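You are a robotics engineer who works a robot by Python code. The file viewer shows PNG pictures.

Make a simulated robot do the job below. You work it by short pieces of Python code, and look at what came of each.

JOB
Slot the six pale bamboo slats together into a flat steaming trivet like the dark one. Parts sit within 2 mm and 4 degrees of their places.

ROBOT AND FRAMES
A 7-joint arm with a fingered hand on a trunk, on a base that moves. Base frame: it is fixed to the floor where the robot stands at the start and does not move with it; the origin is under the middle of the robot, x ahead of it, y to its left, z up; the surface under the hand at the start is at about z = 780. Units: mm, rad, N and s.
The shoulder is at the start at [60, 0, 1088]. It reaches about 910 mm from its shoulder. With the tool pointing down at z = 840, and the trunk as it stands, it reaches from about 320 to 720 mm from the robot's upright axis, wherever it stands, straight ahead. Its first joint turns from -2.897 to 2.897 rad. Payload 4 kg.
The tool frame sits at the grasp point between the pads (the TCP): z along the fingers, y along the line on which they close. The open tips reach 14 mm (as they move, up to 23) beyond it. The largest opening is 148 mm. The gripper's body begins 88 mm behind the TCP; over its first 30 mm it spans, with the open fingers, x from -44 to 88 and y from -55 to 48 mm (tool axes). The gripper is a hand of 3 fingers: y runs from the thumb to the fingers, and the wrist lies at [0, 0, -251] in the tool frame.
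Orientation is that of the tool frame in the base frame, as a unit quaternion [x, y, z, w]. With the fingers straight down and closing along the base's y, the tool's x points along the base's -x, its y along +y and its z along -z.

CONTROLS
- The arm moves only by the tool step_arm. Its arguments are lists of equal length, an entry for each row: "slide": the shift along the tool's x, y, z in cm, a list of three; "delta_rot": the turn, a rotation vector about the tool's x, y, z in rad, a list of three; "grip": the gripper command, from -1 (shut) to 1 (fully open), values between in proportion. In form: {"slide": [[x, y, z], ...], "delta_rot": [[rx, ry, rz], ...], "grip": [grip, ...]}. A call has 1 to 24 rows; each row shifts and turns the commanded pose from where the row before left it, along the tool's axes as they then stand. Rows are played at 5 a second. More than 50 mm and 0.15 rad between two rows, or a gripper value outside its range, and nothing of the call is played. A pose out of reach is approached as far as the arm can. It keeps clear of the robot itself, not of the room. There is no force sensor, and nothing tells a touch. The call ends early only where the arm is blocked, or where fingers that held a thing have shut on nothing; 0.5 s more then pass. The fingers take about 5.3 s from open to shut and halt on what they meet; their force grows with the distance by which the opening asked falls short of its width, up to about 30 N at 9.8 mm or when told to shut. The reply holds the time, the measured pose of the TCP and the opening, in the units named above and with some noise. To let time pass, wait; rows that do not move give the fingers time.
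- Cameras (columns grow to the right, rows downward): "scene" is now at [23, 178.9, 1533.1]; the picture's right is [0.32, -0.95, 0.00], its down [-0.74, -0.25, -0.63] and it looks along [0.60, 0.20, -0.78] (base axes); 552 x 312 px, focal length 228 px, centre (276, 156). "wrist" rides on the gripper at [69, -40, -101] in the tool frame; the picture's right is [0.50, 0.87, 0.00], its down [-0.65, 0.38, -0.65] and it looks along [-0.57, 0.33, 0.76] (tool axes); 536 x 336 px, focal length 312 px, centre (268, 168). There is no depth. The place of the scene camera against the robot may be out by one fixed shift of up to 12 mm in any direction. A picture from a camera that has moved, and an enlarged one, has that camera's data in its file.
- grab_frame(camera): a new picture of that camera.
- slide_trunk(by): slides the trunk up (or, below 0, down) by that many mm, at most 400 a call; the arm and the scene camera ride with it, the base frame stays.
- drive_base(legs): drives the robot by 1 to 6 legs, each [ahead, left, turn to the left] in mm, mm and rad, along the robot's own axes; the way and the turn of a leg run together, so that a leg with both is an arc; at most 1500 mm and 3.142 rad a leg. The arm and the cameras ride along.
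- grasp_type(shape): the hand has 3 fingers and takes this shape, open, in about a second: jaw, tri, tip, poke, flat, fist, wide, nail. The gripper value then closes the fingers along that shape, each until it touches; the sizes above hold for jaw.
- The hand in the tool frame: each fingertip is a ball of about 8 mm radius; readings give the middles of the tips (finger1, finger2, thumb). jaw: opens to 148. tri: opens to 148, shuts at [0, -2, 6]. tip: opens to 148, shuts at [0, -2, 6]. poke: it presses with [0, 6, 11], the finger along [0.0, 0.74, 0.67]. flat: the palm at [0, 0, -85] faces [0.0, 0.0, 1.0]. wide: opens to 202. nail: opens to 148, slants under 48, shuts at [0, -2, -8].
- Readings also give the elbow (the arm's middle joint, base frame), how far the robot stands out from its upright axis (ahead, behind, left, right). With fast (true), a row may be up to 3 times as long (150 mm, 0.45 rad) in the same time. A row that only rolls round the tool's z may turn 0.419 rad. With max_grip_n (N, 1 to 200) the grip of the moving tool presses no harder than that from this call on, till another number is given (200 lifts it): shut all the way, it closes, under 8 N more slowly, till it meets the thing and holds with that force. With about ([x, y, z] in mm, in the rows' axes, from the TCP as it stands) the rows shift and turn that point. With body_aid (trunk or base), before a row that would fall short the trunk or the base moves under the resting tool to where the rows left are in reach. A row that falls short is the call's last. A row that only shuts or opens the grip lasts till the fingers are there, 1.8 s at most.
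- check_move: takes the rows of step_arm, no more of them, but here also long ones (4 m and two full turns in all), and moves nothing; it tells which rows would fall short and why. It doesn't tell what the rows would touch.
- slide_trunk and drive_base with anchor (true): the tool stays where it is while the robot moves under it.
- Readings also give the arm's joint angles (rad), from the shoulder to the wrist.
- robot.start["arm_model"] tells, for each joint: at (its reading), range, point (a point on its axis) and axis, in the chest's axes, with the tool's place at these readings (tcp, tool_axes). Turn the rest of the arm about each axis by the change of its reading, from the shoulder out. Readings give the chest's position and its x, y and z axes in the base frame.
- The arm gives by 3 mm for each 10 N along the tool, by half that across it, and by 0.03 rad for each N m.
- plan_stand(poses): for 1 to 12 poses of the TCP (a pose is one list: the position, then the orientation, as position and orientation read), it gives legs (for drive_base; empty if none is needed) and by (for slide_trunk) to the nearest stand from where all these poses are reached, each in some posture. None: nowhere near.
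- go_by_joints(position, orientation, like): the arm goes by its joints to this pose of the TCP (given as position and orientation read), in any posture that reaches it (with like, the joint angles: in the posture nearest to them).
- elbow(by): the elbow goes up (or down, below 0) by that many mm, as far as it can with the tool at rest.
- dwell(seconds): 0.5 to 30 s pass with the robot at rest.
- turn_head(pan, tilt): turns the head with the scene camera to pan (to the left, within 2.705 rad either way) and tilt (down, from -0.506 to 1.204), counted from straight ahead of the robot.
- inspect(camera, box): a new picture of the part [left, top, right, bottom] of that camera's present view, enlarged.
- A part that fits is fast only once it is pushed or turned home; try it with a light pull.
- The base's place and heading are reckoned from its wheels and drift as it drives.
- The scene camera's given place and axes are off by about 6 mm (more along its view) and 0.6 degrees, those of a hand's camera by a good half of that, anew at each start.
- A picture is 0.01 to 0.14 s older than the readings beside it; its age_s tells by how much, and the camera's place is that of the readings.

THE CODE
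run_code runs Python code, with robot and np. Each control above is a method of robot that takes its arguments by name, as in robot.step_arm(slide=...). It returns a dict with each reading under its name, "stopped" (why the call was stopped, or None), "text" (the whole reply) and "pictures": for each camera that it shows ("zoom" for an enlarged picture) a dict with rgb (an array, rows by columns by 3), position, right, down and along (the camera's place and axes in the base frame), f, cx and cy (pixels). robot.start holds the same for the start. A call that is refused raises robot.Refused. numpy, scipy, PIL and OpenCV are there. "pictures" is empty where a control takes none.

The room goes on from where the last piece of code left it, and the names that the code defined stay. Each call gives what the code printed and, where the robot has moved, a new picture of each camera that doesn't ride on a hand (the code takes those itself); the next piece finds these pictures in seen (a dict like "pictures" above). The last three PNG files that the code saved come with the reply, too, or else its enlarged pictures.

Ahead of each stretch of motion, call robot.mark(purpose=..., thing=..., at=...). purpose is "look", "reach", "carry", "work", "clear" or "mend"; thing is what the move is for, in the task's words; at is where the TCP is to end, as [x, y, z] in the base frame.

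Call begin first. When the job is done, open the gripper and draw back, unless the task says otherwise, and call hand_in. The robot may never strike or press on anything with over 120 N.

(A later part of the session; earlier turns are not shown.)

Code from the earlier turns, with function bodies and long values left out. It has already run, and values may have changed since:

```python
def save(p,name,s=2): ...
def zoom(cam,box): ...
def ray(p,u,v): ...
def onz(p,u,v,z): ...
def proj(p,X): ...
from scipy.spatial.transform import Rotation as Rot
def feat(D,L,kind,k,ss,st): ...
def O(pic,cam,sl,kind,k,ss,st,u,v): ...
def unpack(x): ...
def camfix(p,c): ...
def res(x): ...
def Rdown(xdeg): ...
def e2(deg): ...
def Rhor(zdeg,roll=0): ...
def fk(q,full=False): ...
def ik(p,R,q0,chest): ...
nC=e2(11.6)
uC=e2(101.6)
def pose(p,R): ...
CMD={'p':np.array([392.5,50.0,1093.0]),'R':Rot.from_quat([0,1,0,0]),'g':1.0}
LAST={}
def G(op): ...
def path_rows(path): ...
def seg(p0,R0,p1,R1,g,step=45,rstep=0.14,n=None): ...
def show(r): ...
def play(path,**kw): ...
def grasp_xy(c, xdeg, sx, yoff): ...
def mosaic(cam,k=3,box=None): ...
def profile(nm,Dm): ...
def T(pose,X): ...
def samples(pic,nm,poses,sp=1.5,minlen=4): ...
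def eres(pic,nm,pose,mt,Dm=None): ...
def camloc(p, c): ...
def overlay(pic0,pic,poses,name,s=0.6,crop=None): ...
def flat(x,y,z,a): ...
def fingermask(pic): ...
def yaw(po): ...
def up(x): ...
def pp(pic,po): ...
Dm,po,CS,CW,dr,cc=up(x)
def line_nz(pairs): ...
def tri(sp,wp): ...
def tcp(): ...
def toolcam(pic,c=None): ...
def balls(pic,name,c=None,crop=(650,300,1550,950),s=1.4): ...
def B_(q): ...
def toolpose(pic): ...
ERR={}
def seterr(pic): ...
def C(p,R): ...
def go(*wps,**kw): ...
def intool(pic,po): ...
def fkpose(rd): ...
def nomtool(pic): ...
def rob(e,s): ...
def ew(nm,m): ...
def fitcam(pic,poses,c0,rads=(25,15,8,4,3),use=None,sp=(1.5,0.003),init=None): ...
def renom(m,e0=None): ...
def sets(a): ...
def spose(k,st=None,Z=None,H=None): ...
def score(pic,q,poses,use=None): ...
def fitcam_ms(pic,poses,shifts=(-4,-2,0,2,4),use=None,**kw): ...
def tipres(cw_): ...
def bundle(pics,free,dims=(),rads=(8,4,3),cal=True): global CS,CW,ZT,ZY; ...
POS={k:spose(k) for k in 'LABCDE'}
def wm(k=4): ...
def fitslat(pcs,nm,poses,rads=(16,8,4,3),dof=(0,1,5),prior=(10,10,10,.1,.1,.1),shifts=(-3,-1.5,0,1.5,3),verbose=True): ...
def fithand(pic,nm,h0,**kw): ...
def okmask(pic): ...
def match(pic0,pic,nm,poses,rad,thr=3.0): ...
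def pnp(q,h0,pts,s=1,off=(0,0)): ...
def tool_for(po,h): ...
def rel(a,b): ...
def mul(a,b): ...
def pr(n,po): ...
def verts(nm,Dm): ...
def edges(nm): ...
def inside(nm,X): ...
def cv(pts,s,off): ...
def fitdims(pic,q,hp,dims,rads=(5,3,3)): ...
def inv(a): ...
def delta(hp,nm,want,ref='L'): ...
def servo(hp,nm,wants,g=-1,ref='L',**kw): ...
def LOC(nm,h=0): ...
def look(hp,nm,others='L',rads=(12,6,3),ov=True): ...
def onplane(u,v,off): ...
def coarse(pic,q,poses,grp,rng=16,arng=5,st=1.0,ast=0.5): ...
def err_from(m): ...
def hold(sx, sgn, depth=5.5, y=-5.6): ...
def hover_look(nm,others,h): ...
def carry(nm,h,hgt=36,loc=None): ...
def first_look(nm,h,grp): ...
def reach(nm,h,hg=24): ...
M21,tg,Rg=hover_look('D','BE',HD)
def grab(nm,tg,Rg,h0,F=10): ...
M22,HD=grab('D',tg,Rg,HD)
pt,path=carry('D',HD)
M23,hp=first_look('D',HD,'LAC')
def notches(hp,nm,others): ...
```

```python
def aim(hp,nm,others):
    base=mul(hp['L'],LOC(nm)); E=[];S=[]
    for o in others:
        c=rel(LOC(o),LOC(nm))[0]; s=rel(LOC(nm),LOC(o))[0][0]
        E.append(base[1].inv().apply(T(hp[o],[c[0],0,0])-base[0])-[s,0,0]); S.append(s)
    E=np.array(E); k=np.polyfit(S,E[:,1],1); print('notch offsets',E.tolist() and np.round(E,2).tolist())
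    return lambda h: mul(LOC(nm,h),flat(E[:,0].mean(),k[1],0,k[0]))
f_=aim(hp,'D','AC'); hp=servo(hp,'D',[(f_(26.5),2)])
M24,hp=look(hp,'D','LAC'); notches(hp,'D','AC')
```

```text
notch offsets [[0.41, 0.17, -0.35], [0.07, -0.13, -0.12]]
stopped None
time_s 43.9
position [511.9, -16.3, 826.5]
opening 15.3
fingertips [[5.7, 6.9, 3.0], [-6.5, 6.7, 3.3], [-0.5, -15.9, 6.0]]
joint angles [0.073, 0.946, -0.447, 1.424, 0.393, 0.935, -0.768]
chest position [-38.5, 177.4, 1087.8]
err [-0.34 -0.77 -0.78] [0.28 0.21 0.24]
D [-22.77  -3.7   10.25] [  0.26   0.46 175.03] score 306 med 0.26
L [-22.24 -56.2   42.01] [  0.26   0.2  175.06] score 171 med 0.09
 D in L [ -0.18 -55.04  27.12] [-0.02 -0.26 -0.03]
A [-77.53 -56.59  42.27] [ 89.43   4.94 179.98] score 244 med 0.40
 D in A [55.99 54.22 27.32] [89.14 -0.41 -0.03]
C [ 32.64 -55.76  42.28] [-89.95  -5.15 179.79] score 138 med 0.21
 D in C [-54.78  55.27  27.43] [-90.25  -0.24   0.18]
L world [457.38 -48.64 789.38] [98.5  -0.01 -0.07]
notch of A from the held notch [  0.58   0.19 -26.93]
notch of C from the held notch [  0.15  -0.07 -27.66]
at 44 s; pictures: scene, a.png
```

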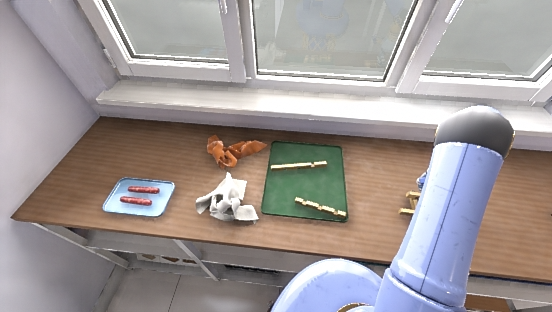

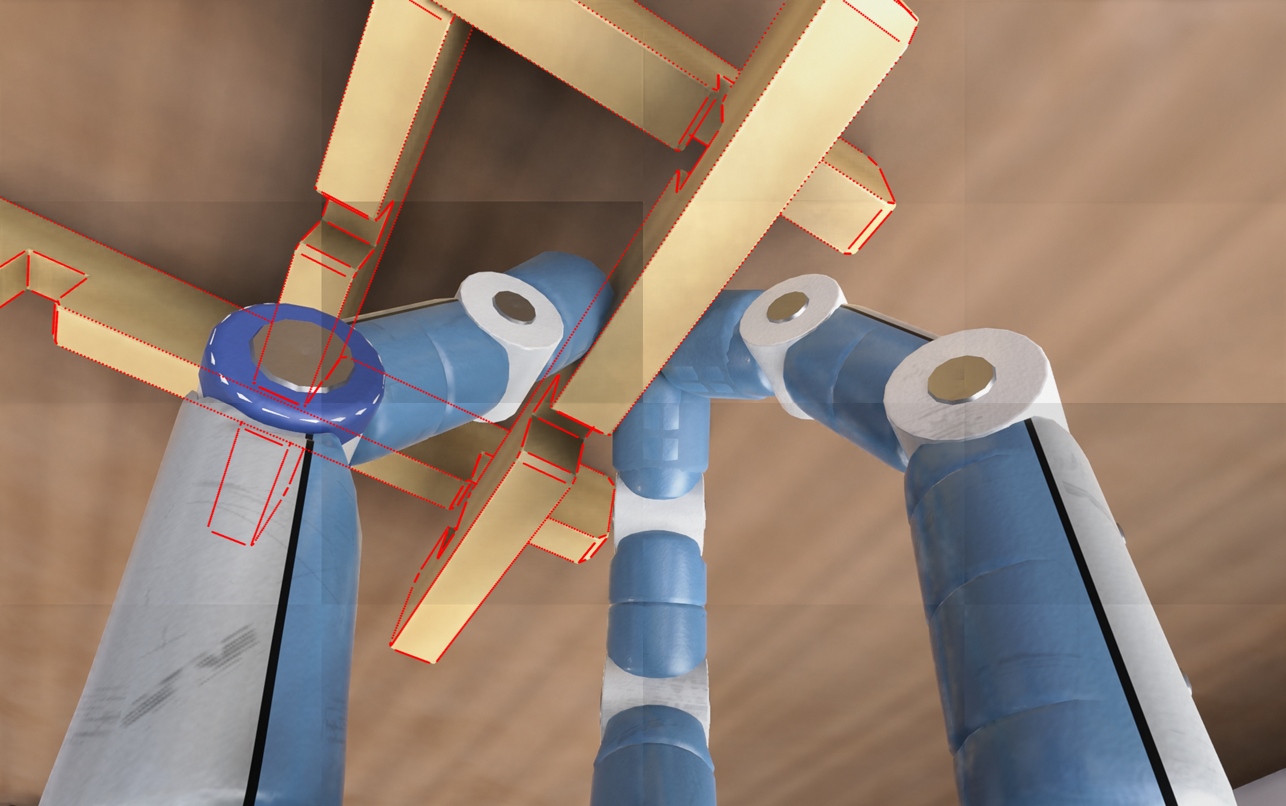

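```python
f_=aim(hp,'D','AC'); hp=servo(hp,'D',[(f_(23),1),(f_(6),4)])
M25,hp=look(hp,'D','LAC'); notches(hp,'D','AC')
```

```text
notch offsets [[0.52, 0.15, -0.05], [0.1, -0.14, -0.28]]
stopped None
time_s 45.5
position [512.1, -14.5, 805.4]
opening 15.4
fingertips [[5.7, 6.9, 3.0], [-6.5, 6.7, 3.3], [-0.5, -15.9, 6.0]]
joint angles [0.073, 0.981, -0.436, 1.431, 0.401, 0.89, -0.757]
chest position [-38.4, 177.5, 1087.8]
err [-0.17  0.59 -0.65] [-0.04  0.09 -0.08]
D [-22.77  -3.51   9.99] [ -0.24   0.07 175.05] score 263 med 0.21
L [-23.94 -57.54  21.4 ] [ -0.28   0.58 175.1 ] score 114 med 0.22
 D in L [  1.02 -54.82   6.74] [ 0.    0.52 -0.05]
A [-79.04 -57.36  21.72] [  88.86    4.86 -179.95] score 172 med 0.21
 D in A [55.76 55.2   6.98] [89.1   0.07 -0.09]
C [ 31.24 -57.78  21.14] [-90.83  -5.16 179.46] score 177 med 0.20
 D in C [-54.27  54.72   6.81] [-90.59   0.53   0.2 ]
L world [457.45 -47.7  789.09] [98.51  0.04 -0.04]
notch of A from the held notch [-0.19 -0.09 -7.04]
notch of C from the held notch [-0.21 -0.18 -6.31]
at 46 s; pictures: scene, a.png
```

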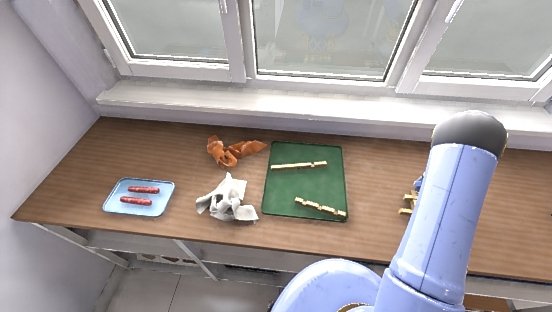

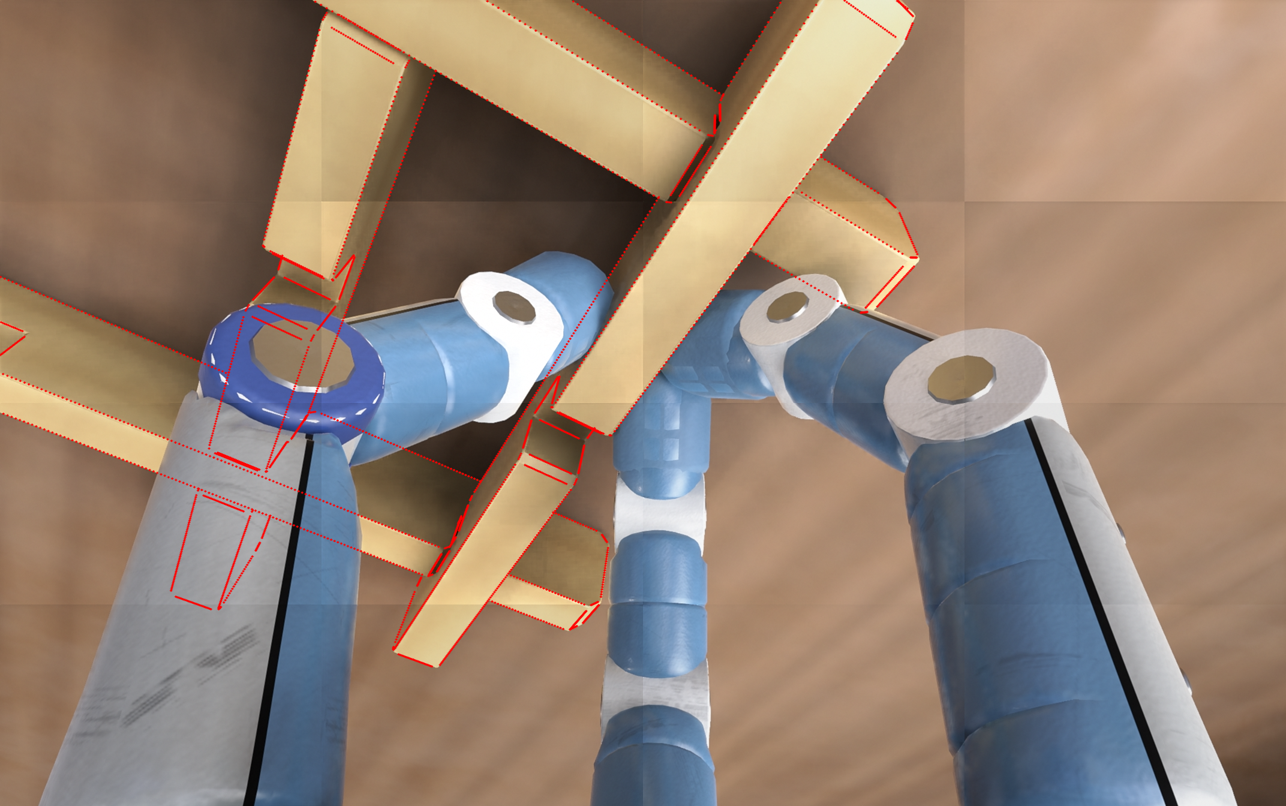

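```python
def release(hp,nm,grp,op=24):
    play([(CMD['p'],CMD['R'],G(op))])
    m=wm(); q=toolcam(m); h2=dict(hp); z=rel(hp['L'],hp[nm])[0][2]; h2[nm]=mul(hp[nm],flat(0,0,-z,0))
    h2=coarse(m,q,h2,grp+nm,rng=8,arng=3)
    for k in grp+nm: h2[k]=fitslat([(m,q)],k,h2,rads=(16,8,4,3),dof=range(6),prior=(3,3,3,.01,.01,.03),shifts=(-1.5,-.7,0,.7,1.5))
    for k in grp: pr(nm+' in '+k,rel(h2[k],h2[nm]))
    pr('L world',mul(m['tool'],h2['L'])); overlay(m,q,h2,'a.png'); return m,h2
robot.mark(purpose='clear',thing='far lengthwise slat',at=[float(v) for v in CMD['p']+[0,0,30]])
M26,h2=release(hp,'D','LAC'); notches(h2,'D','AC')
```

```text
stopped None
time_s 47.0
position [512.2, -14.7, 805.9]
opening 24.8
fingertips [[14.9, 9.2, 5.1], [-15.3, 9.8, 5.4], [-0.3, -20.3, 6.6]]
joint angles [0.073, 0.979, -0.436, 1.431, 0.401, 0.89, -0.757]
chest position [-38.5, 177.4, 1087.8]
err [-0.07  0.39 -0.15] [-0.04  0.09 -0.08]
coarse LACD [2. 0. 0.] 1.0
L [-22.79 -57.6   21.52] [ -1.2    0.98 175.19] score 89 med 0.19
A [-77.86 -56.38  21.72] [ 86.71   4.94 179.79] score 147 med 0.17
C [ 32.09 -58.69  21.25] [-93.23  -5.03 179.8 ] score 162 med 0.29
D [-19.96  -2.82  16.87] [ -1.24   0.39 175.4 ] score 294 med 0.12
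D in L [  1.76 -55.03   0.  ] [0.09 0.59 0.21]
D in A [57.01 54.73  0.15] [87.92 -0.42  0.34]
D in C [-53.04  55.11  -0.07] [-92.01  -0.01   0.42]
L world [457.55 -47.   789.73] [99.39 -0.38  0.02]
notch of A from the held notch [0.23 0.03 0.25]
notch of C from the held notch [ 0.14 -0.03  0.06]
at 47 s; pictures: scene, a.png
```

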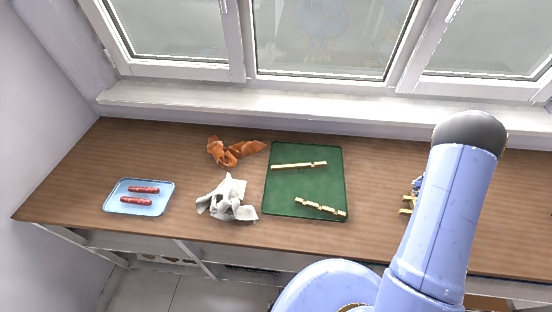

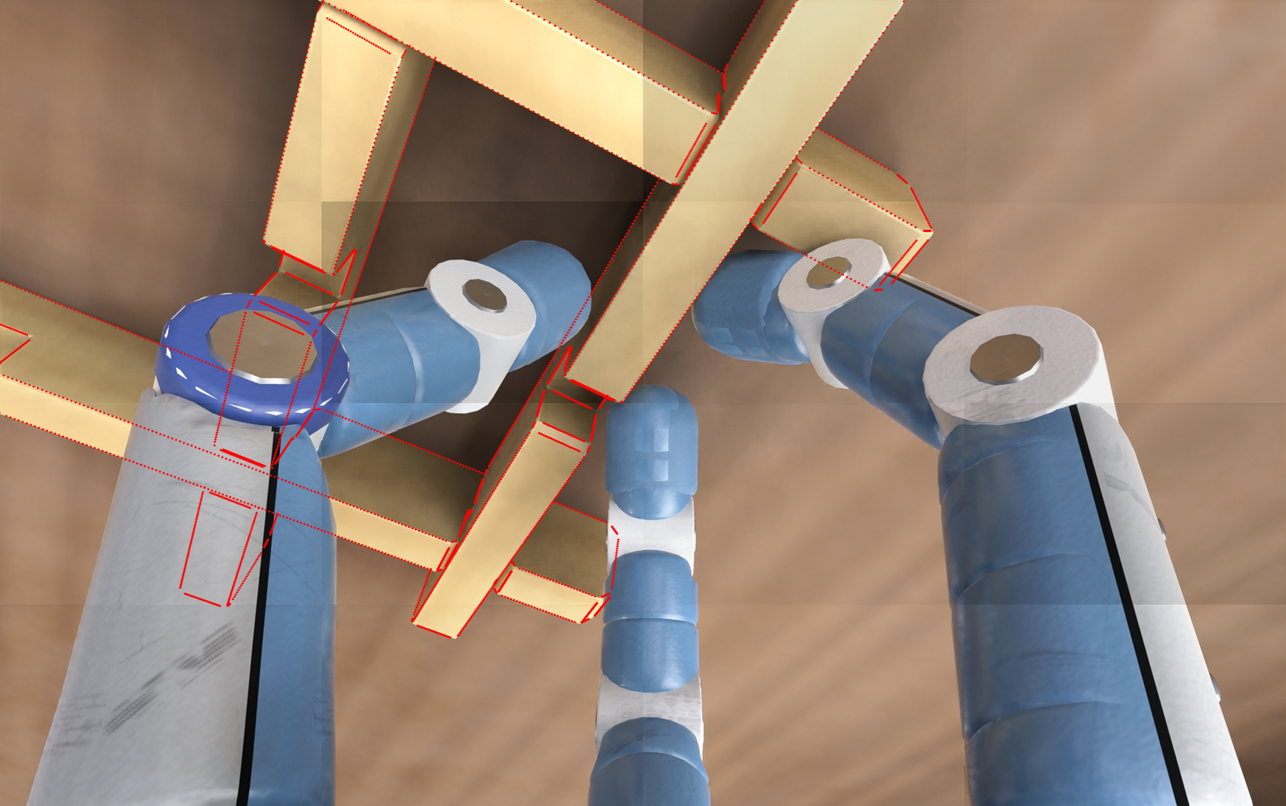

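```python
def setworld(m,h2):
    for k,v in h2.items(): w_=mul(m['tool'],v); POS[k]=flat(w_[0][0],w_[0][1],789.5,yaw(w_))
setworld(M26,h2)
for k in 'BE': POS[k]=(POS[k][0]+[1.0,-0.3,0.3],POS[k][1])
HB=hold(35.5,1,depth=5.8,y=-5); tg,path=reach('B',HB)
robot.mark(purpose='reach',thing='long middle cross slat',at=[float(v) for v in tg])
print(robot.check_move(**path_rows(path))['text']); r=play(path)
M27,tg,Rg=hover_look('B','E',HB)
S27=mosaic('scene',6,[388,186,480,290]); overlay(S27,camloc(S27,CS),{k:POS[k] for k in 'LACD'},'b.png',2,[0,0,552,420])
```

```text
every row is in reach
fingertips at the last pose, as now bent (base frame): [[533.0, 426.0, 827.0], [547.0, 397.0, 826.0], [513.0, 400.0, 825.0]]
stopped None
time_s 50.1
position [531.5, 406.7, 829.7]
opening 33.5
fingertips [[22.7, 12.6, 6.1], [-20.5, 11.6, 5.7], [0.6, -26.3, 5.8]]
joint angles [-0.644, 0.951, -0.367, 1.361, 0.382, 0.899, -0.243]
chest position [-38.6, 177.5, 1088.0]
err [ 0.33 -1.08 -1.3 ] [-0.2   0.27  0.17]
coarse B [ 2. -1.  0.] -0.5
B [512.49 438.61 793.34] [114.     0.24   0.05] score 354 med 0.12
moved [ 0.59  1.38 -1.26]
to go [ -0.03   2.93 -24.05] [-0.04  0.05 -0.14]
at 50 s; pictures: scene, a.png, b.png
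```

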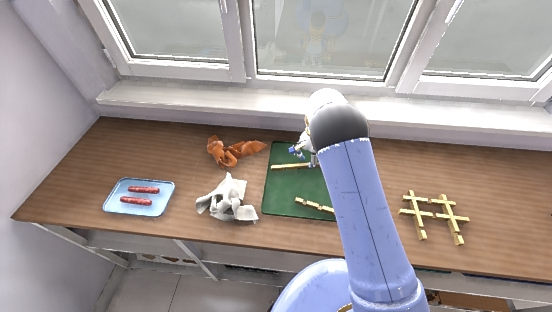

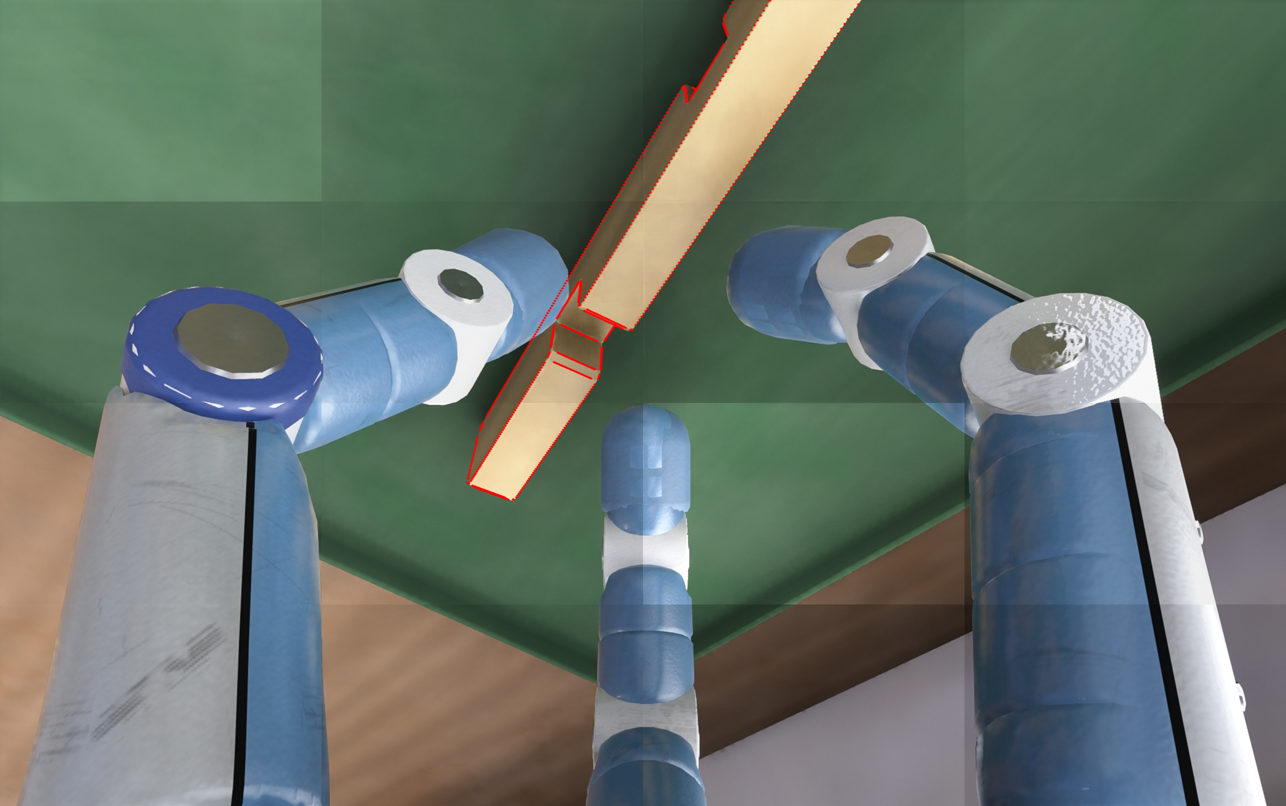

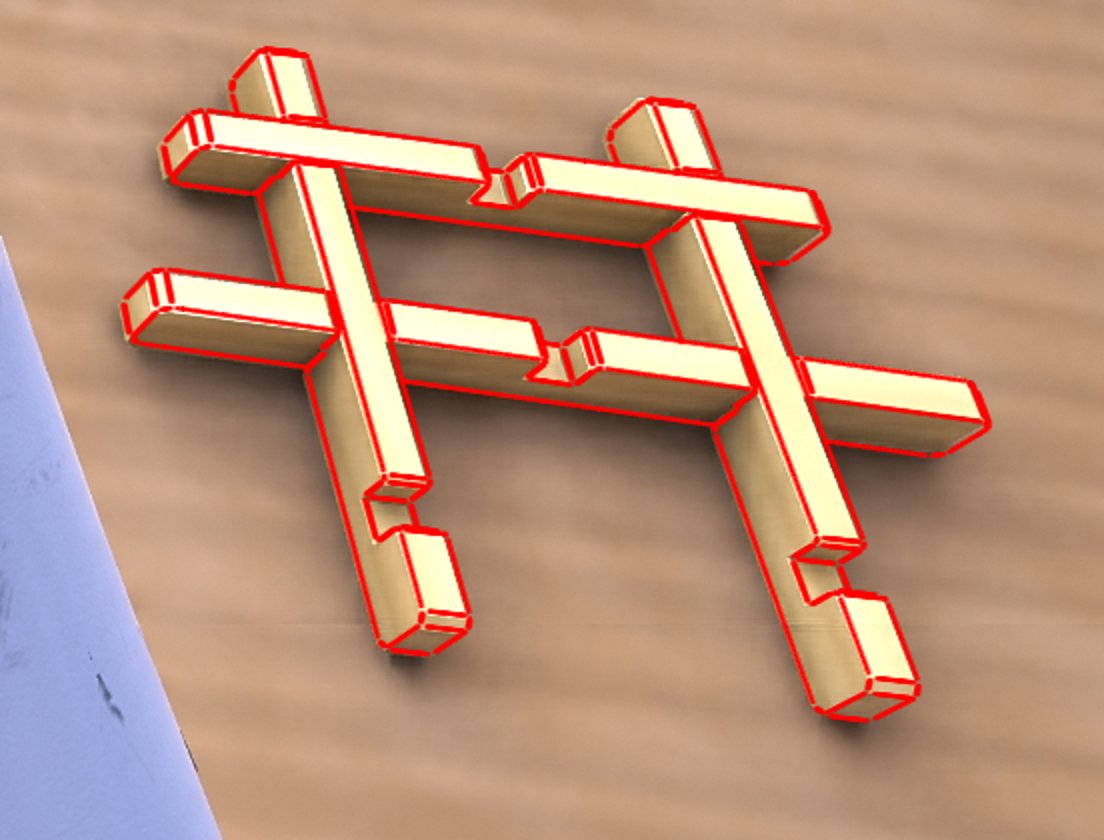

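```python
M28,HB=grab('B',tg,Rg,HB,F=13)
```

```text
stopped None
time_s 50.9
position [530.5, 409.7, 807.3]
opening 33.5
fingertips [[22.7, 12.6, 6.1], [-20.5, 11.6, 5.7], [0.6, -26.3, 5.8]]
joint angles [-0.641, 0.993, -0.351, 1.354, 0.393, 0.86, -0.241]
chest position [-38.4, 177.7, 1088.0]
err [-0.65 -1.01  0.35] [-0.    0.26  0.31]
B [33.68 -4.78 14.17] [   0.14   -0.32 -179.78] score 332 med 0.09
at 51 s; pictures: scene, a.png
```

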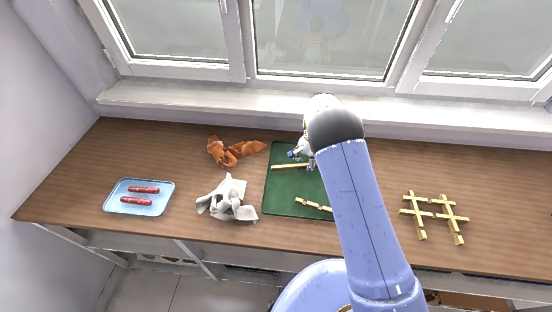

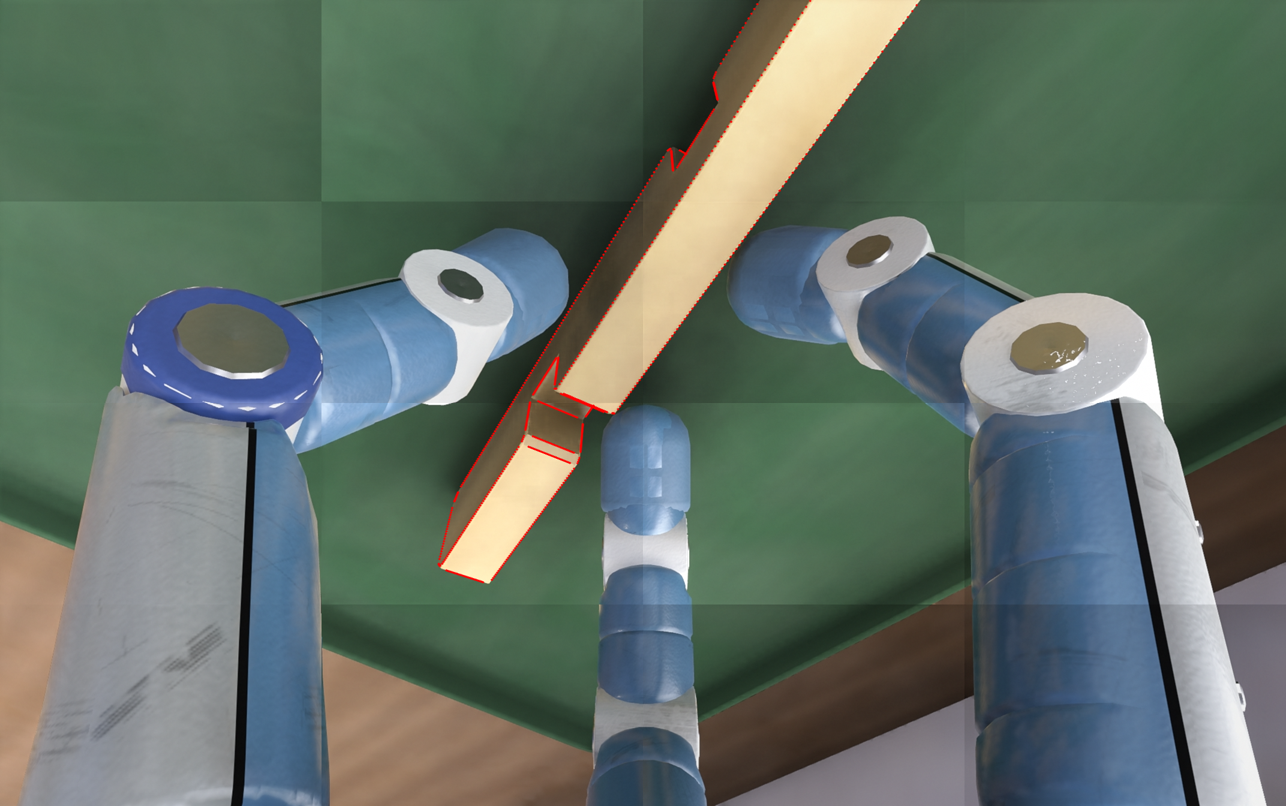

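```python
play([(CMD['p']+CMD['R'].apply([-2.1,0,1.6]),CMD['R'],CMD['g'])])
play([(CMD['p'],CMD['R'],-1)],max_grip_n=13)
M29=wm(); HB=fithand(M29,'B',(HB[0]+[2,0.5,-2.5],HB[1]*Rot.from_euler('x',-4,degrees=True)),rads=(30,16,8,4,3)); print(HB[1].inv().apply(M29['tips']-HB[0])); overlay(M29,toolcam(M29),{'B':HB},'a.png')
```

```text
stopped None
time_s 51.6
position [532.5, 408.0, 805.1]
opening 33.5
fingertips [[22.7, 12.6, 6.1], [-20.5, 11.6, 5.7], [0.6, -26.3, 5.8]]
joint angles [-0.635, 0.998, -0.349, 1.349, 0.393, 0.859, -0.244]
chest position [-38.5, 177.6, 1088.0]
err [ 0.5  -0.8  -0.25] [-0.    0.26  0.31]
stopped None
time_s 53.1
position [532.6, 408.1, 805.1]
opening 15.6
fingertips [[7.4, 5.7, 2.8], [-5.8, 7.2, 3.7], [-0.1, -15.9, 6.4]]
joint angles [-0.635, 0.998, -0.349, 1.351, 0.393, 0.857, -0.244]
chest position [-38.5, 177.6, 1088.0]
err [ 0.6  -0.7  -0.25] [-0.    0.26  0.31]
B [36.08 -4.8   8.96] [ -0.53  -0.88 175.98] score 271 med 0.10
[[-28.87 -10.61   4.99]
 [-42.07 -11.91   3.8 ]
 [-36.11  11.27   2.81]]
at 53 s; pictures: scene, a.png
```

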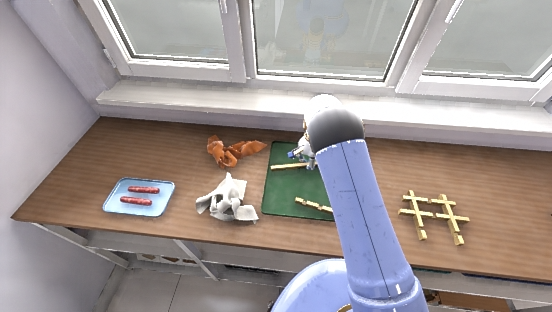

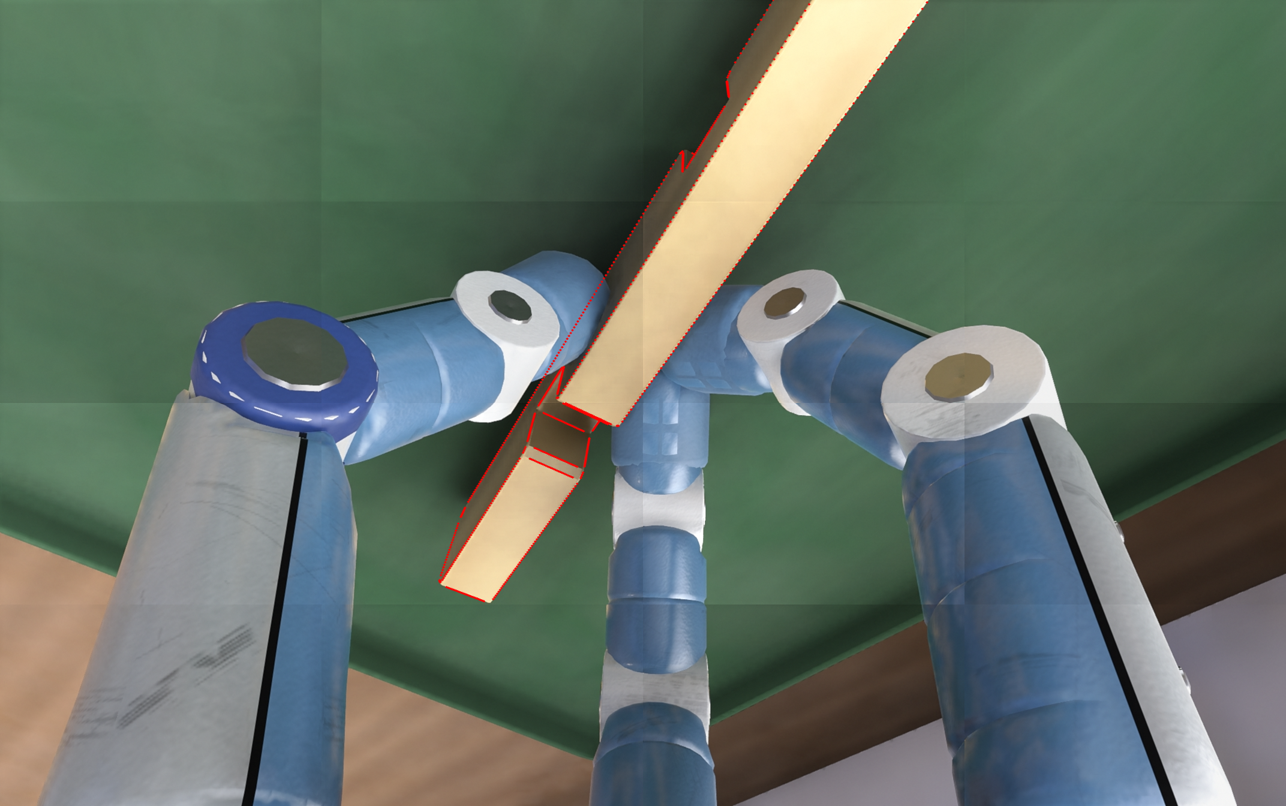

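```python
pt,path=carry('B',HB,hgt=39,loc=mul(LOC('B'),flat(0,0,0,np.radians(1.5)))); robot.mark(purpose='carry',thing='long middle cross slat',at=[float(v) for v in pt])
print(len(path),robot.check_move(**path_rows(path))['text']); r=play(path)
M30,hp=first_look('B',HB,'LACD'); notches(hp,'B','LD'); pr('D in L',rel(hp['L'],hp['D']))
```

```text
19 every row is in reach
fingertips at the last pose, as now bent (base frame): [[432.0, -63.0, 832.0], [419.0, -66.0, 832.0], [421.0, -42.0, 831.0]]
stopped None
time_s 57.5
position [424.4, -58.3, 835.7]
opening 13.8
fingertips [[5.8, 6.1, 3.1], [-6.1, 6.4, 2.7], [0.8, -17.5, 6.1]]
joint angles [0.03, 0.869, -0.738, 1.759, 0.812, 0.895, 0.22]
chest position [-38.4, 177.5, 1087.7]
err [ 1.4  -0.2  -0.08] [0.06 0.25 0.11]
B [35.99 -5.05 10.71] [ -0.19  -2.9  175.51] score 254 med 0.21
coarse LACD [1. 1. 0.] 0.5
B [35.99 -5.04 10.75] [ -0.18  -2.94 175.51] score 250 med 0.23
L [33.97 -3.73 46.1 ] [ -89.59   -4.24 -179.08] score 262 med 0.17
 B in L [-1.3  -1.44 35.38] [-89.2    1.97  -0.26]
A [33.49 51.05 41.85] [ -1.46  -0.96 175.68] score 103 med 0.12
 B in A [ 3.41 53.5  35.29] [-1.13  2.08 -0.15]
C [ 34.48 -58.53  49.95] [ 178.62    1.11 -175.72] score 187 med 0.17
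 B in C [ 0.54 56.29 35.1 ] [178.94   1.92  -0.19]
D [88.94 -5.67 46.08] [ -89.51   -4.19 -179.03] score 26 med 0.17
 B in D [-3.67 53.54 34.25] [-89.11   1.91  -0.31]
L world [456.7  -46.63 789.57] [99.92  0.09  0.14]
notch of L from the held notch [ -0.21   1.48 -35.4 ]
notch of D from the held notch [ -0.3    3.02 -32.43]
D in L [  2.32 -54.95   1.08] [-0.09 -0.05  0.06]
at 57 s; pictures: scene, a.png
```

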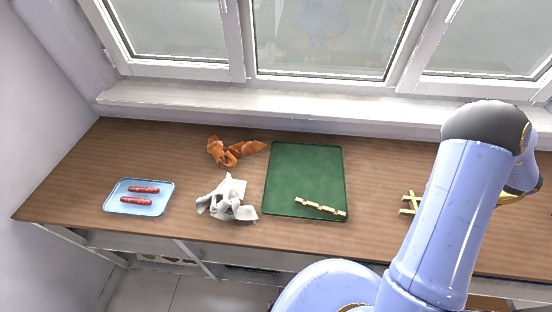

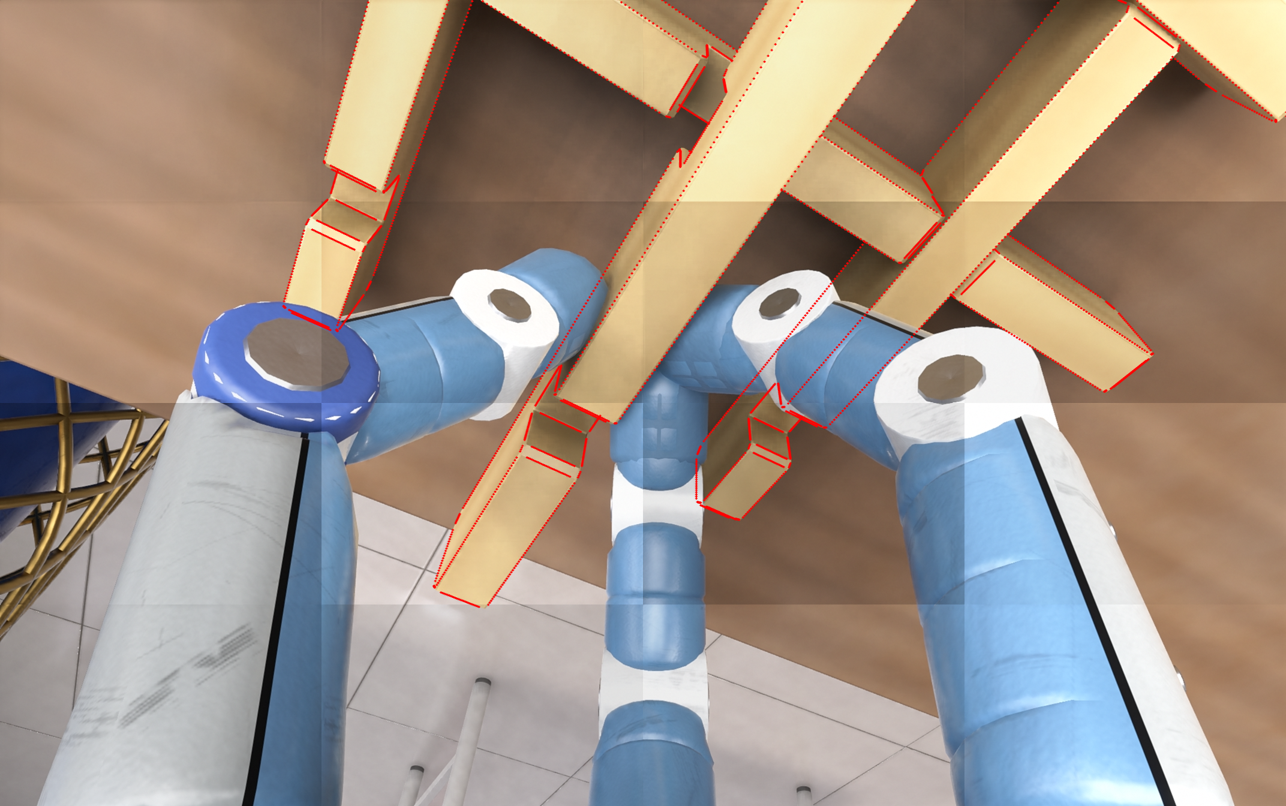

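```python
fB=lambda h,a=1.6: mul(LOC('B',h),flat(0,0,0,np.radians(a)))
hp=servo(hp,'B',[(fB(27),2)])
M31,hp=look(hp,'B','LAC'); notches(hp,'B','LD')
q=camloc(M30,CW)
for uv in [(483,682),(415,770),(804,788)]: X=onz(q,uv[0]/.6,uv[1]/.6,0); print('foot',X,X@nC,X@uC)
for uv in [(0,357),(160,418),(360,495),(590,585),(720,634),(935,717)]: X=onz(q,uv[0]/.6,uv[1]/.6,777.4); print('edge',X@nC,X@uC)
```

```text
stopped None
time_s 58.3
position [421.8, -57.0, 824.9]
opening 13.8
fingertips [[5.8, 6.1, 3.1], [-6.1, 6.4, 2.7], [0.8, -17.5, 6.1]]
joint angles [0.065, 0.864, -0.698, 1.789, 0.855, 0.85, 0.154]
chest position [-38.5, 177.6, 1087.7]
err [ 0.54  0.66 -1.22] [ 0.18  0.1  -0.06]
B [35.94 -4.82 10.95] [ -0.06  -3.12 175.45] score 245 med 0.25
L [34.43 -2.75 37.  ] [ -89.02   -4.55 -177.26] score 268 med 0.13
 B in L [ 0.02 -0.22 26.17] [-88.71   0.29  -0.05]
A [33.41 51.98 32.41] [ -0.75  -2.76 175.4 ] score 99 med 0.16
 B in A [ 2.23 54.85 26.07] [-0.66  0.41  0.09]
C [ 35.41 -57.52  41.43] [ 179.34    3.09 -175.46] score 126 med 0.10
 B in C [ 1.72 54.95 26.16] [179.4    0.07   0.03]
L world [456.93 -46.35 789.54] [99.88 -0.02 -0.15]
notch of L from the held notch [ -0.09   0.01 -26.17]
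notch of D from the held notch [  0.11   1.11 -25.52]
foot [-974.66 -706.46    0.  ] -1096.8014337928546 -496.04508368799526
foot [-1467.15  -808.32     0.  ] -1599.7211460744747 -496.80242521501947
foot [ -783.55 -1574.82    -0.  ] -1084.210783152655 -1385.1018415338222
edge 276.17960704864 -3.9309793302306075
edge 276.74184021245424 -46.82602431995539
edge 277.20051754740615 -107.14871454952079
edge 277.1178146491175 -188.12281486723327
edge 278.00827890894845 -239.99118479890274
edge 278.61926723417304 -339.2096862364048
at 58 s; pictures: scene, a.png
```

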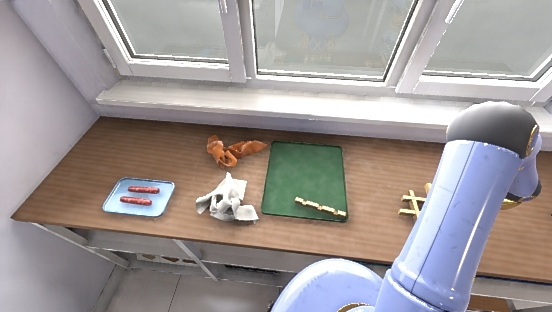

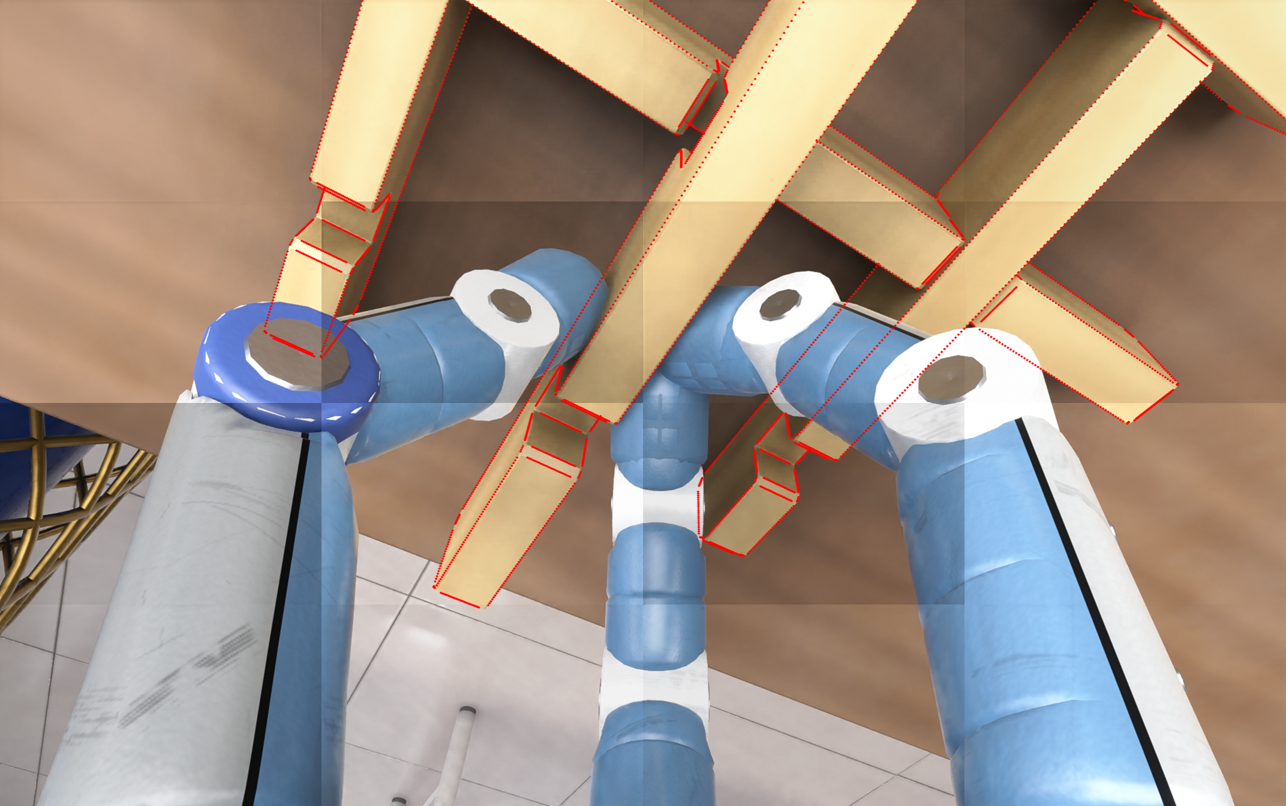

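```python
hp=servo(hp,'B',[(fB(24,1.8),1),(fB(12,1.8),3),(fB(6.5,1.0),2)])
M32,hp=look(hp,'B','LAC')
```

```text
stopped None
time_s 59.9
position [423.2, -58.7, 805.4]
opening 13.8
fingertips [[5.8, 6.1, 3.1], [-6.1, 6.4, 2.7], [0.8, -17.5, 6.1]]
joint angles [0.093, 0.895, -0.661, 1.789, 0.89, 0.812, 0.12]
chest position [-38.5, 177.5, 1087.7]
err [ 2.18 -1.1  -0.86] [ 0.23 -0.07  0.21]
B [35.95 -5.01 10.6 ] [ -0.41  -2.67 175.34] score 240 med 0.17
L [35.73 -4.52 18.04] [ -89.29   -4.62 -176.59] score 242 med 0.12
 B in L [-0.11  0.24  7.45] [-88.67  -0.84  -0.12]
A [34.9  50.13 13.32] [ -0.71  -3.23 175.22] score 199 med 0.22
 B in A [ 1.58 54.69  7.4 ] [-0.35 -0.53  0.14]
C [ 36.48 -59.29  22.28] [ 179.58    3.38 -175.41] score 98 med 0.10
 B in C [ 1.62 55.03  7.22] [179.93  -0.71  -0.07]
L world [457.76 -46.4  789.1 ] [100.2   -0.04   0.01]
at 60 s; pictures: scene, a.png
```

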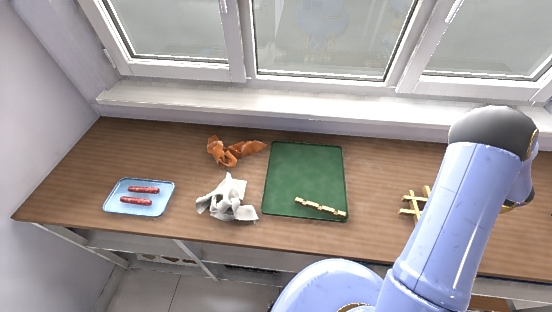

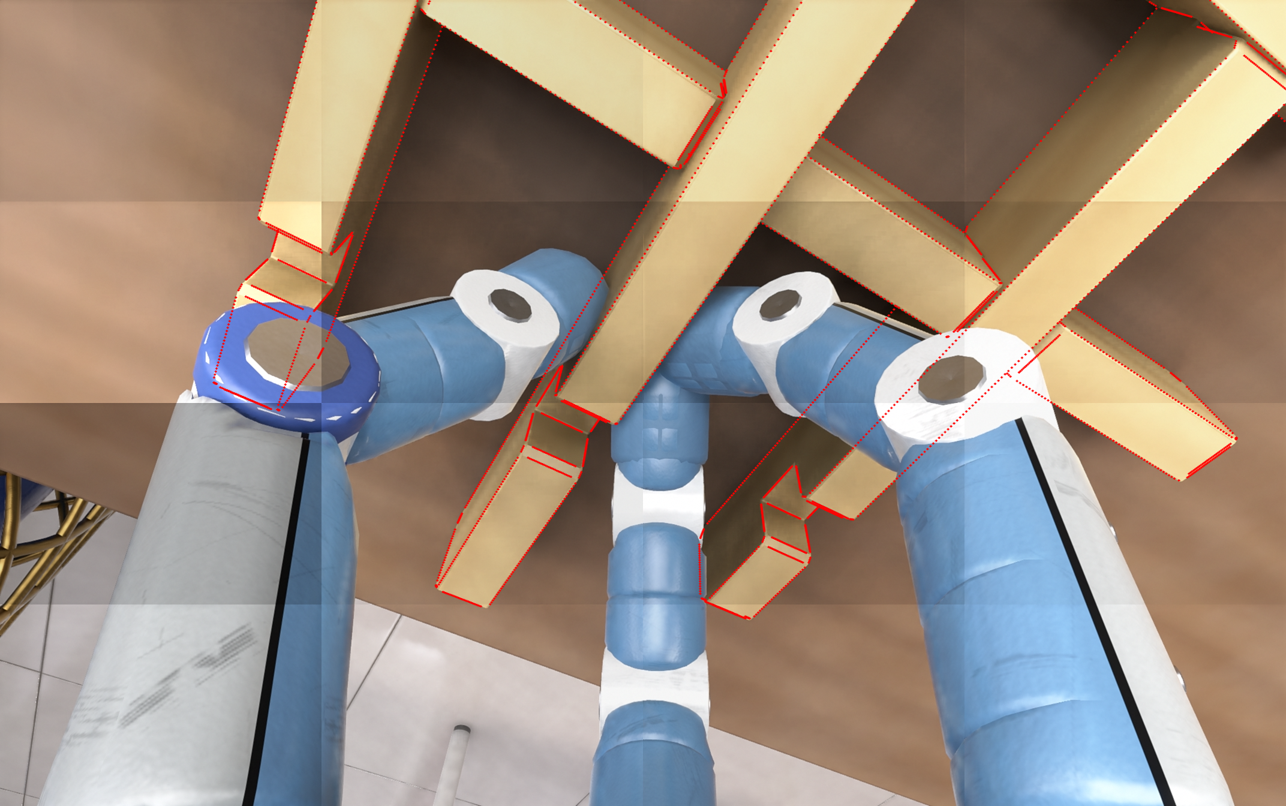

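```python
robot.mark(purpose='clear',thing='long middle cross slat',at=[float(v) for v in CMD['p']+[0,0,30]])
M33,h2=release(hp,'B','LAC')
```

```text
stopped None
time_s 61.3
position [423.3, -58.7, 805.2]
opening 24.5
fingertips [[16.4, 9.8, 5.0], [-16.1, 10.1, 6.0], [-0.4, -20.4, 6.4]]
joint angles [0.094, 0.895, -0.661, 1.789, 0.89, 0.812, 0.12]
chest position [-38.5, 177.5, 1087.7]
err [ 2.28 -1.1  -1.06] [ 0.23 -0.07  0.21]
coarse LACB [0. 0. 0.] 0.0
L [35.61 -4.74 17.66] [ -89.34   -4.56 -176.47] score 142 med 0.08
A [35.11 50.13 13.19] [ -0.35  -3.59 175.19] score 281 med 0.34
C [ 36.26 -59.38  22.12] [ 179.67    3.27 -175.38] score 114 med 0.13
B [35.52 -4.71 17.88] [  0.    -3.68 175.49] score 247 med 0.14
B in L [-0.01  0.08 -0.23] [-89.05   0.09   0.  ]
B in A [ 1.04 55.03 -0.01] [-0.35  0.12  0.32]
B in C [ 1.3  54.82 -0.24] [179.7    0.43   0.13]
L world [457.54 -46.38 789.32] [100.23  -0.09   0.12]
at 61 s; pictures: scene, a.png
```

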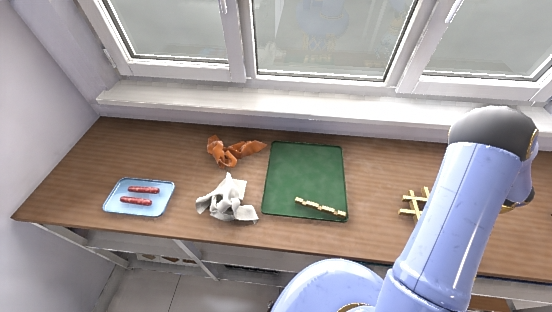

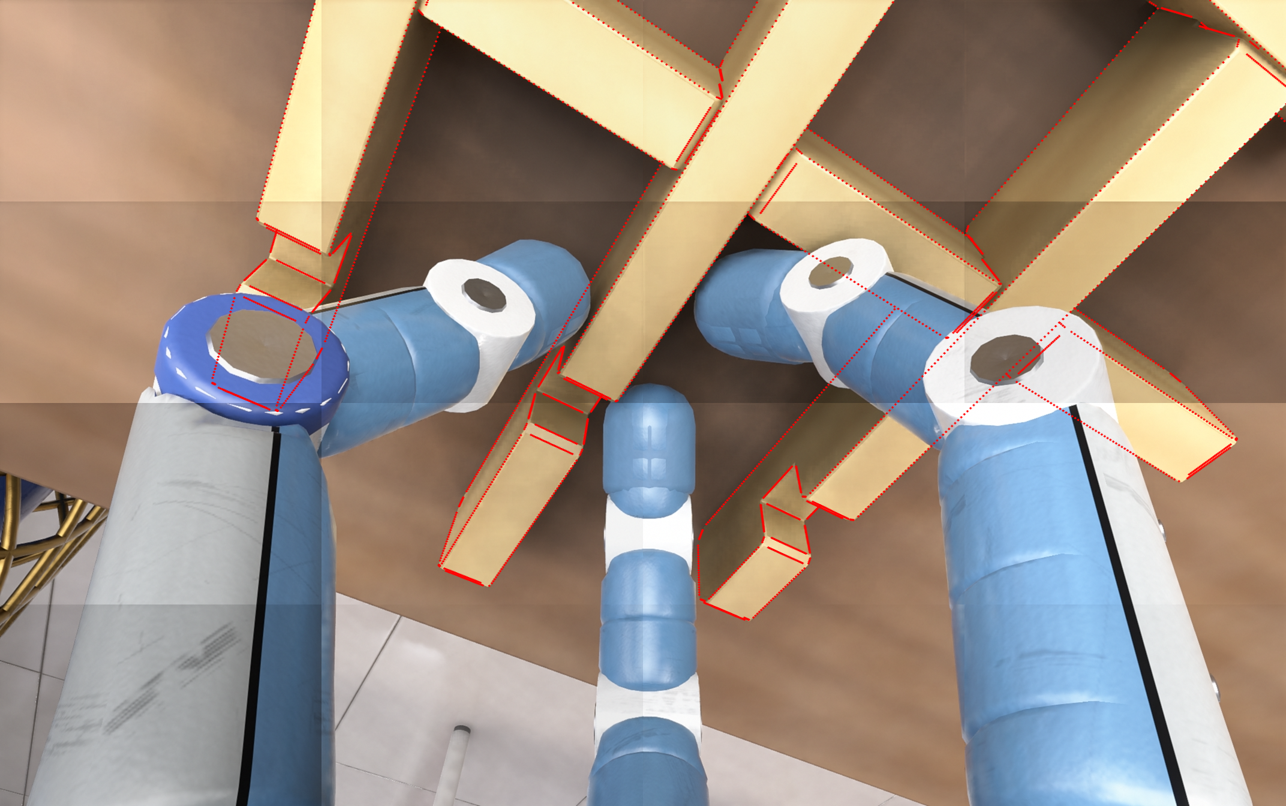

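```python
setworld(M33,{k:h2[k] for k in 'LACB'}); POS['D']=mul(POS['L'],flat(1.1,-55,0,0))
def edge_plan(lat,ang,sg):
    ed=nC*(276.2-lat*0.0072)+uC*lat; c=ed+e2(ang)*20; Ee=flat(c[0],c[1],789.4,np.radians(ang))
    g0=tool_for(POS['E'],hold(36,1)); g1=tool_for(Ee,hold(36,1)); up_=np.array([0,0,45.])
    pin=T(Ee,[-36,0,0]); W=[(CMD['p']+up_,CMD['R']),(g0[0]+up_,g0[1]),g0,(g0[0]+up_,g0[1]),(np.array([400,0,860.]),Rdown(50)),(g1[0]+up_,g1[1]),g1]
    tp=lambda R,dz=0:(pin+[0,0,dz]-R.apply([0,-5,6]),R)
    for a in (30,60,90): W.append(tp(g1[1]*Rot.from_euler('y',a,degrees=True)))
    Rh=W[-1][1]; W.append(tp(Rh,25))
    for a in (60,120,180): W.append(tp(Rh*Rot.from_euler('z',sg*a,degrees=True),25))
    R2=W[-1][1]; W.append(tp(R2))
    for a in (30,60,90): W.append(tp(R2*Rot.from_euler('y',a,degrees=True)))
    return W
W=edge_plan(-300,12,1); print(W[9][1].apply([0,0,1]),W[-1][1].apply([0,0,1]),W[-1][1].apply([1,0,0]))
for lat,ang in ((-300,12),(-300,0),(-290,-10),(-340,0)):
    for sg in (1,-1):
        W=edge_plan(lat,ang,sg); print(lat,ang,sg,robot.check_move(**path_rows([(p,R,0) for p,R in W]))['text'].split('fingertips')[0])
qq=np.array(LAST['joint angles'])
for p,R in edge_plan(-300,12,-1):
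    qq,e_=ik(p,R,qq,np.array(LAST['chest position'])); print(qq,round(e_,1),fk(qq,True)[2][3]+LAST['chest position'])
```

```text
[ 0.98  0.21 -0.  ] [ 0. -0. -1.] [-0.98 -0.21  0.  ]
-300 12 1 every row is in reach

-300 12 -1 would fall short: row 14, 15, 16 (row 14: joint 2, 7 at its end (1 is at the shoulder); short by 4.0 mm and 0.454 rad; another posture of the arm reaches the last pose; with body_aid the robot looks for a place from which the rows are in reach)

-300 0 1 every row is in reach

-300 0 -1 would fall short: row 14, 15, 16 (row 14: joint 2, 7 at its end (1 is at the shoulder); short by 4.0 mm and 0.559 rad; another posture of the arm reaches the last pose; with body_aid the robot looks for a place from which the rows are in reach)

-290 -10 1 every row is in reach

-290 -10 -1 would fall short: row 14, 15, 16 (row 14: the arm would meet the robot's body; short by 5.0 mm and 0.925 rad; another posture of the arm reaches the last pose; with body_aid the robot looks for a place from which the rows are in reach)

-340 0 1 every row is in reach

-340 0 -1 would fall short: row 14, 15, 16 (row 14: joint 2, 7 at its end (1 is at the shoulder); short by 4.0 mm and 0.541 rad; another posture of the arm reaches the last pose; with body_aid the robot looks for a place from which the rows are in reach)

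[ 0.04  0.8  -0.73  1.81  0.82  0.88  0.18] 0.0 [ 281.66  142.16 1301.7 ]
[-0.68  0.5  -0.43  2.2   0.42  0.52 -0.05] 0.0 [ 179.26  285.42 1367.31]
[-0.59  0.61 -0.33  2.2   0.49  0.4  -0.12] 0.0 [ 212.48  291.39 1343.17]
[-0.67  0.5  -0.42  2.2   0.4   0.51 -0.04] 0.0 [ 179.81  283.62 1367.69]
[-0.03  0.62 -0.58  2.    0.54  0.68 -0.19] 0.0 [ 243.18  164.72 1343.5 ]
[ 0.51  0.9  -0.67  1.57  0.67  0.91 -0.06] 0.0 [ 255.89   19.39 1274.27]
[ 0.54  0.98 -0.62  1.57  0.71  0.83 -0.09] 0.0 [ 264.2     6.06 1250.32]
[ 0.95  0.93 -0.35  1.71  1.21  0.86 -0.77] 0.0 [ 180.25  -65.55 1262.3 ]
[ 1.29  1.13 -0.15  1.63  1.42  1.21 -1.15] 0.0 [ 104.3  -131.04 1200.39]
[ 1.49  1.48  0.02  1.33  1.45  1.59 -1.24] 0.0 [  49.87 -159.97 1082.94]
[ 1.49  1.4   0.02  1.4   1.45  1.59 -1.24] 0.0 [  49.59 -159.45 1107.67]
[ 1.52  1.39  0.07  1.42  1.41  1.56 -2.28] 0.0 [  39.67 -159.81 1112.57]
[ 2.06  1.65  0.83  1.45  0.59  1.03 -3.  ] 0.0 [-112.38 -129.43 1037.11]
[ 2.37  2.06  1.44  1.66 -0.66  0.84 -3.  ] 64.4 [-164.71  -54.29  925.76]
[ 2.37  2.06  1.41  1.65 -0.67  0.82 -3.  ] 76.2 [-163.88  -54.22  924.71]
[ 2.26  1.82  1.32  1.67 -0.83  0.74 -2.87] 0.0 [-155.97  -95.94  996.04]
[ 1.98  1.36  1.15  1.76 -1.03  0.7  -2.33] 0.0 [ -79.46 -140.63 1145.43]
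[ 1.59  1.17  0.99  1.61 -1.12  1.02 -2.01] 0.0 [  46.63 -140.72 1201.09]
at 61 s; pictures: scene
```

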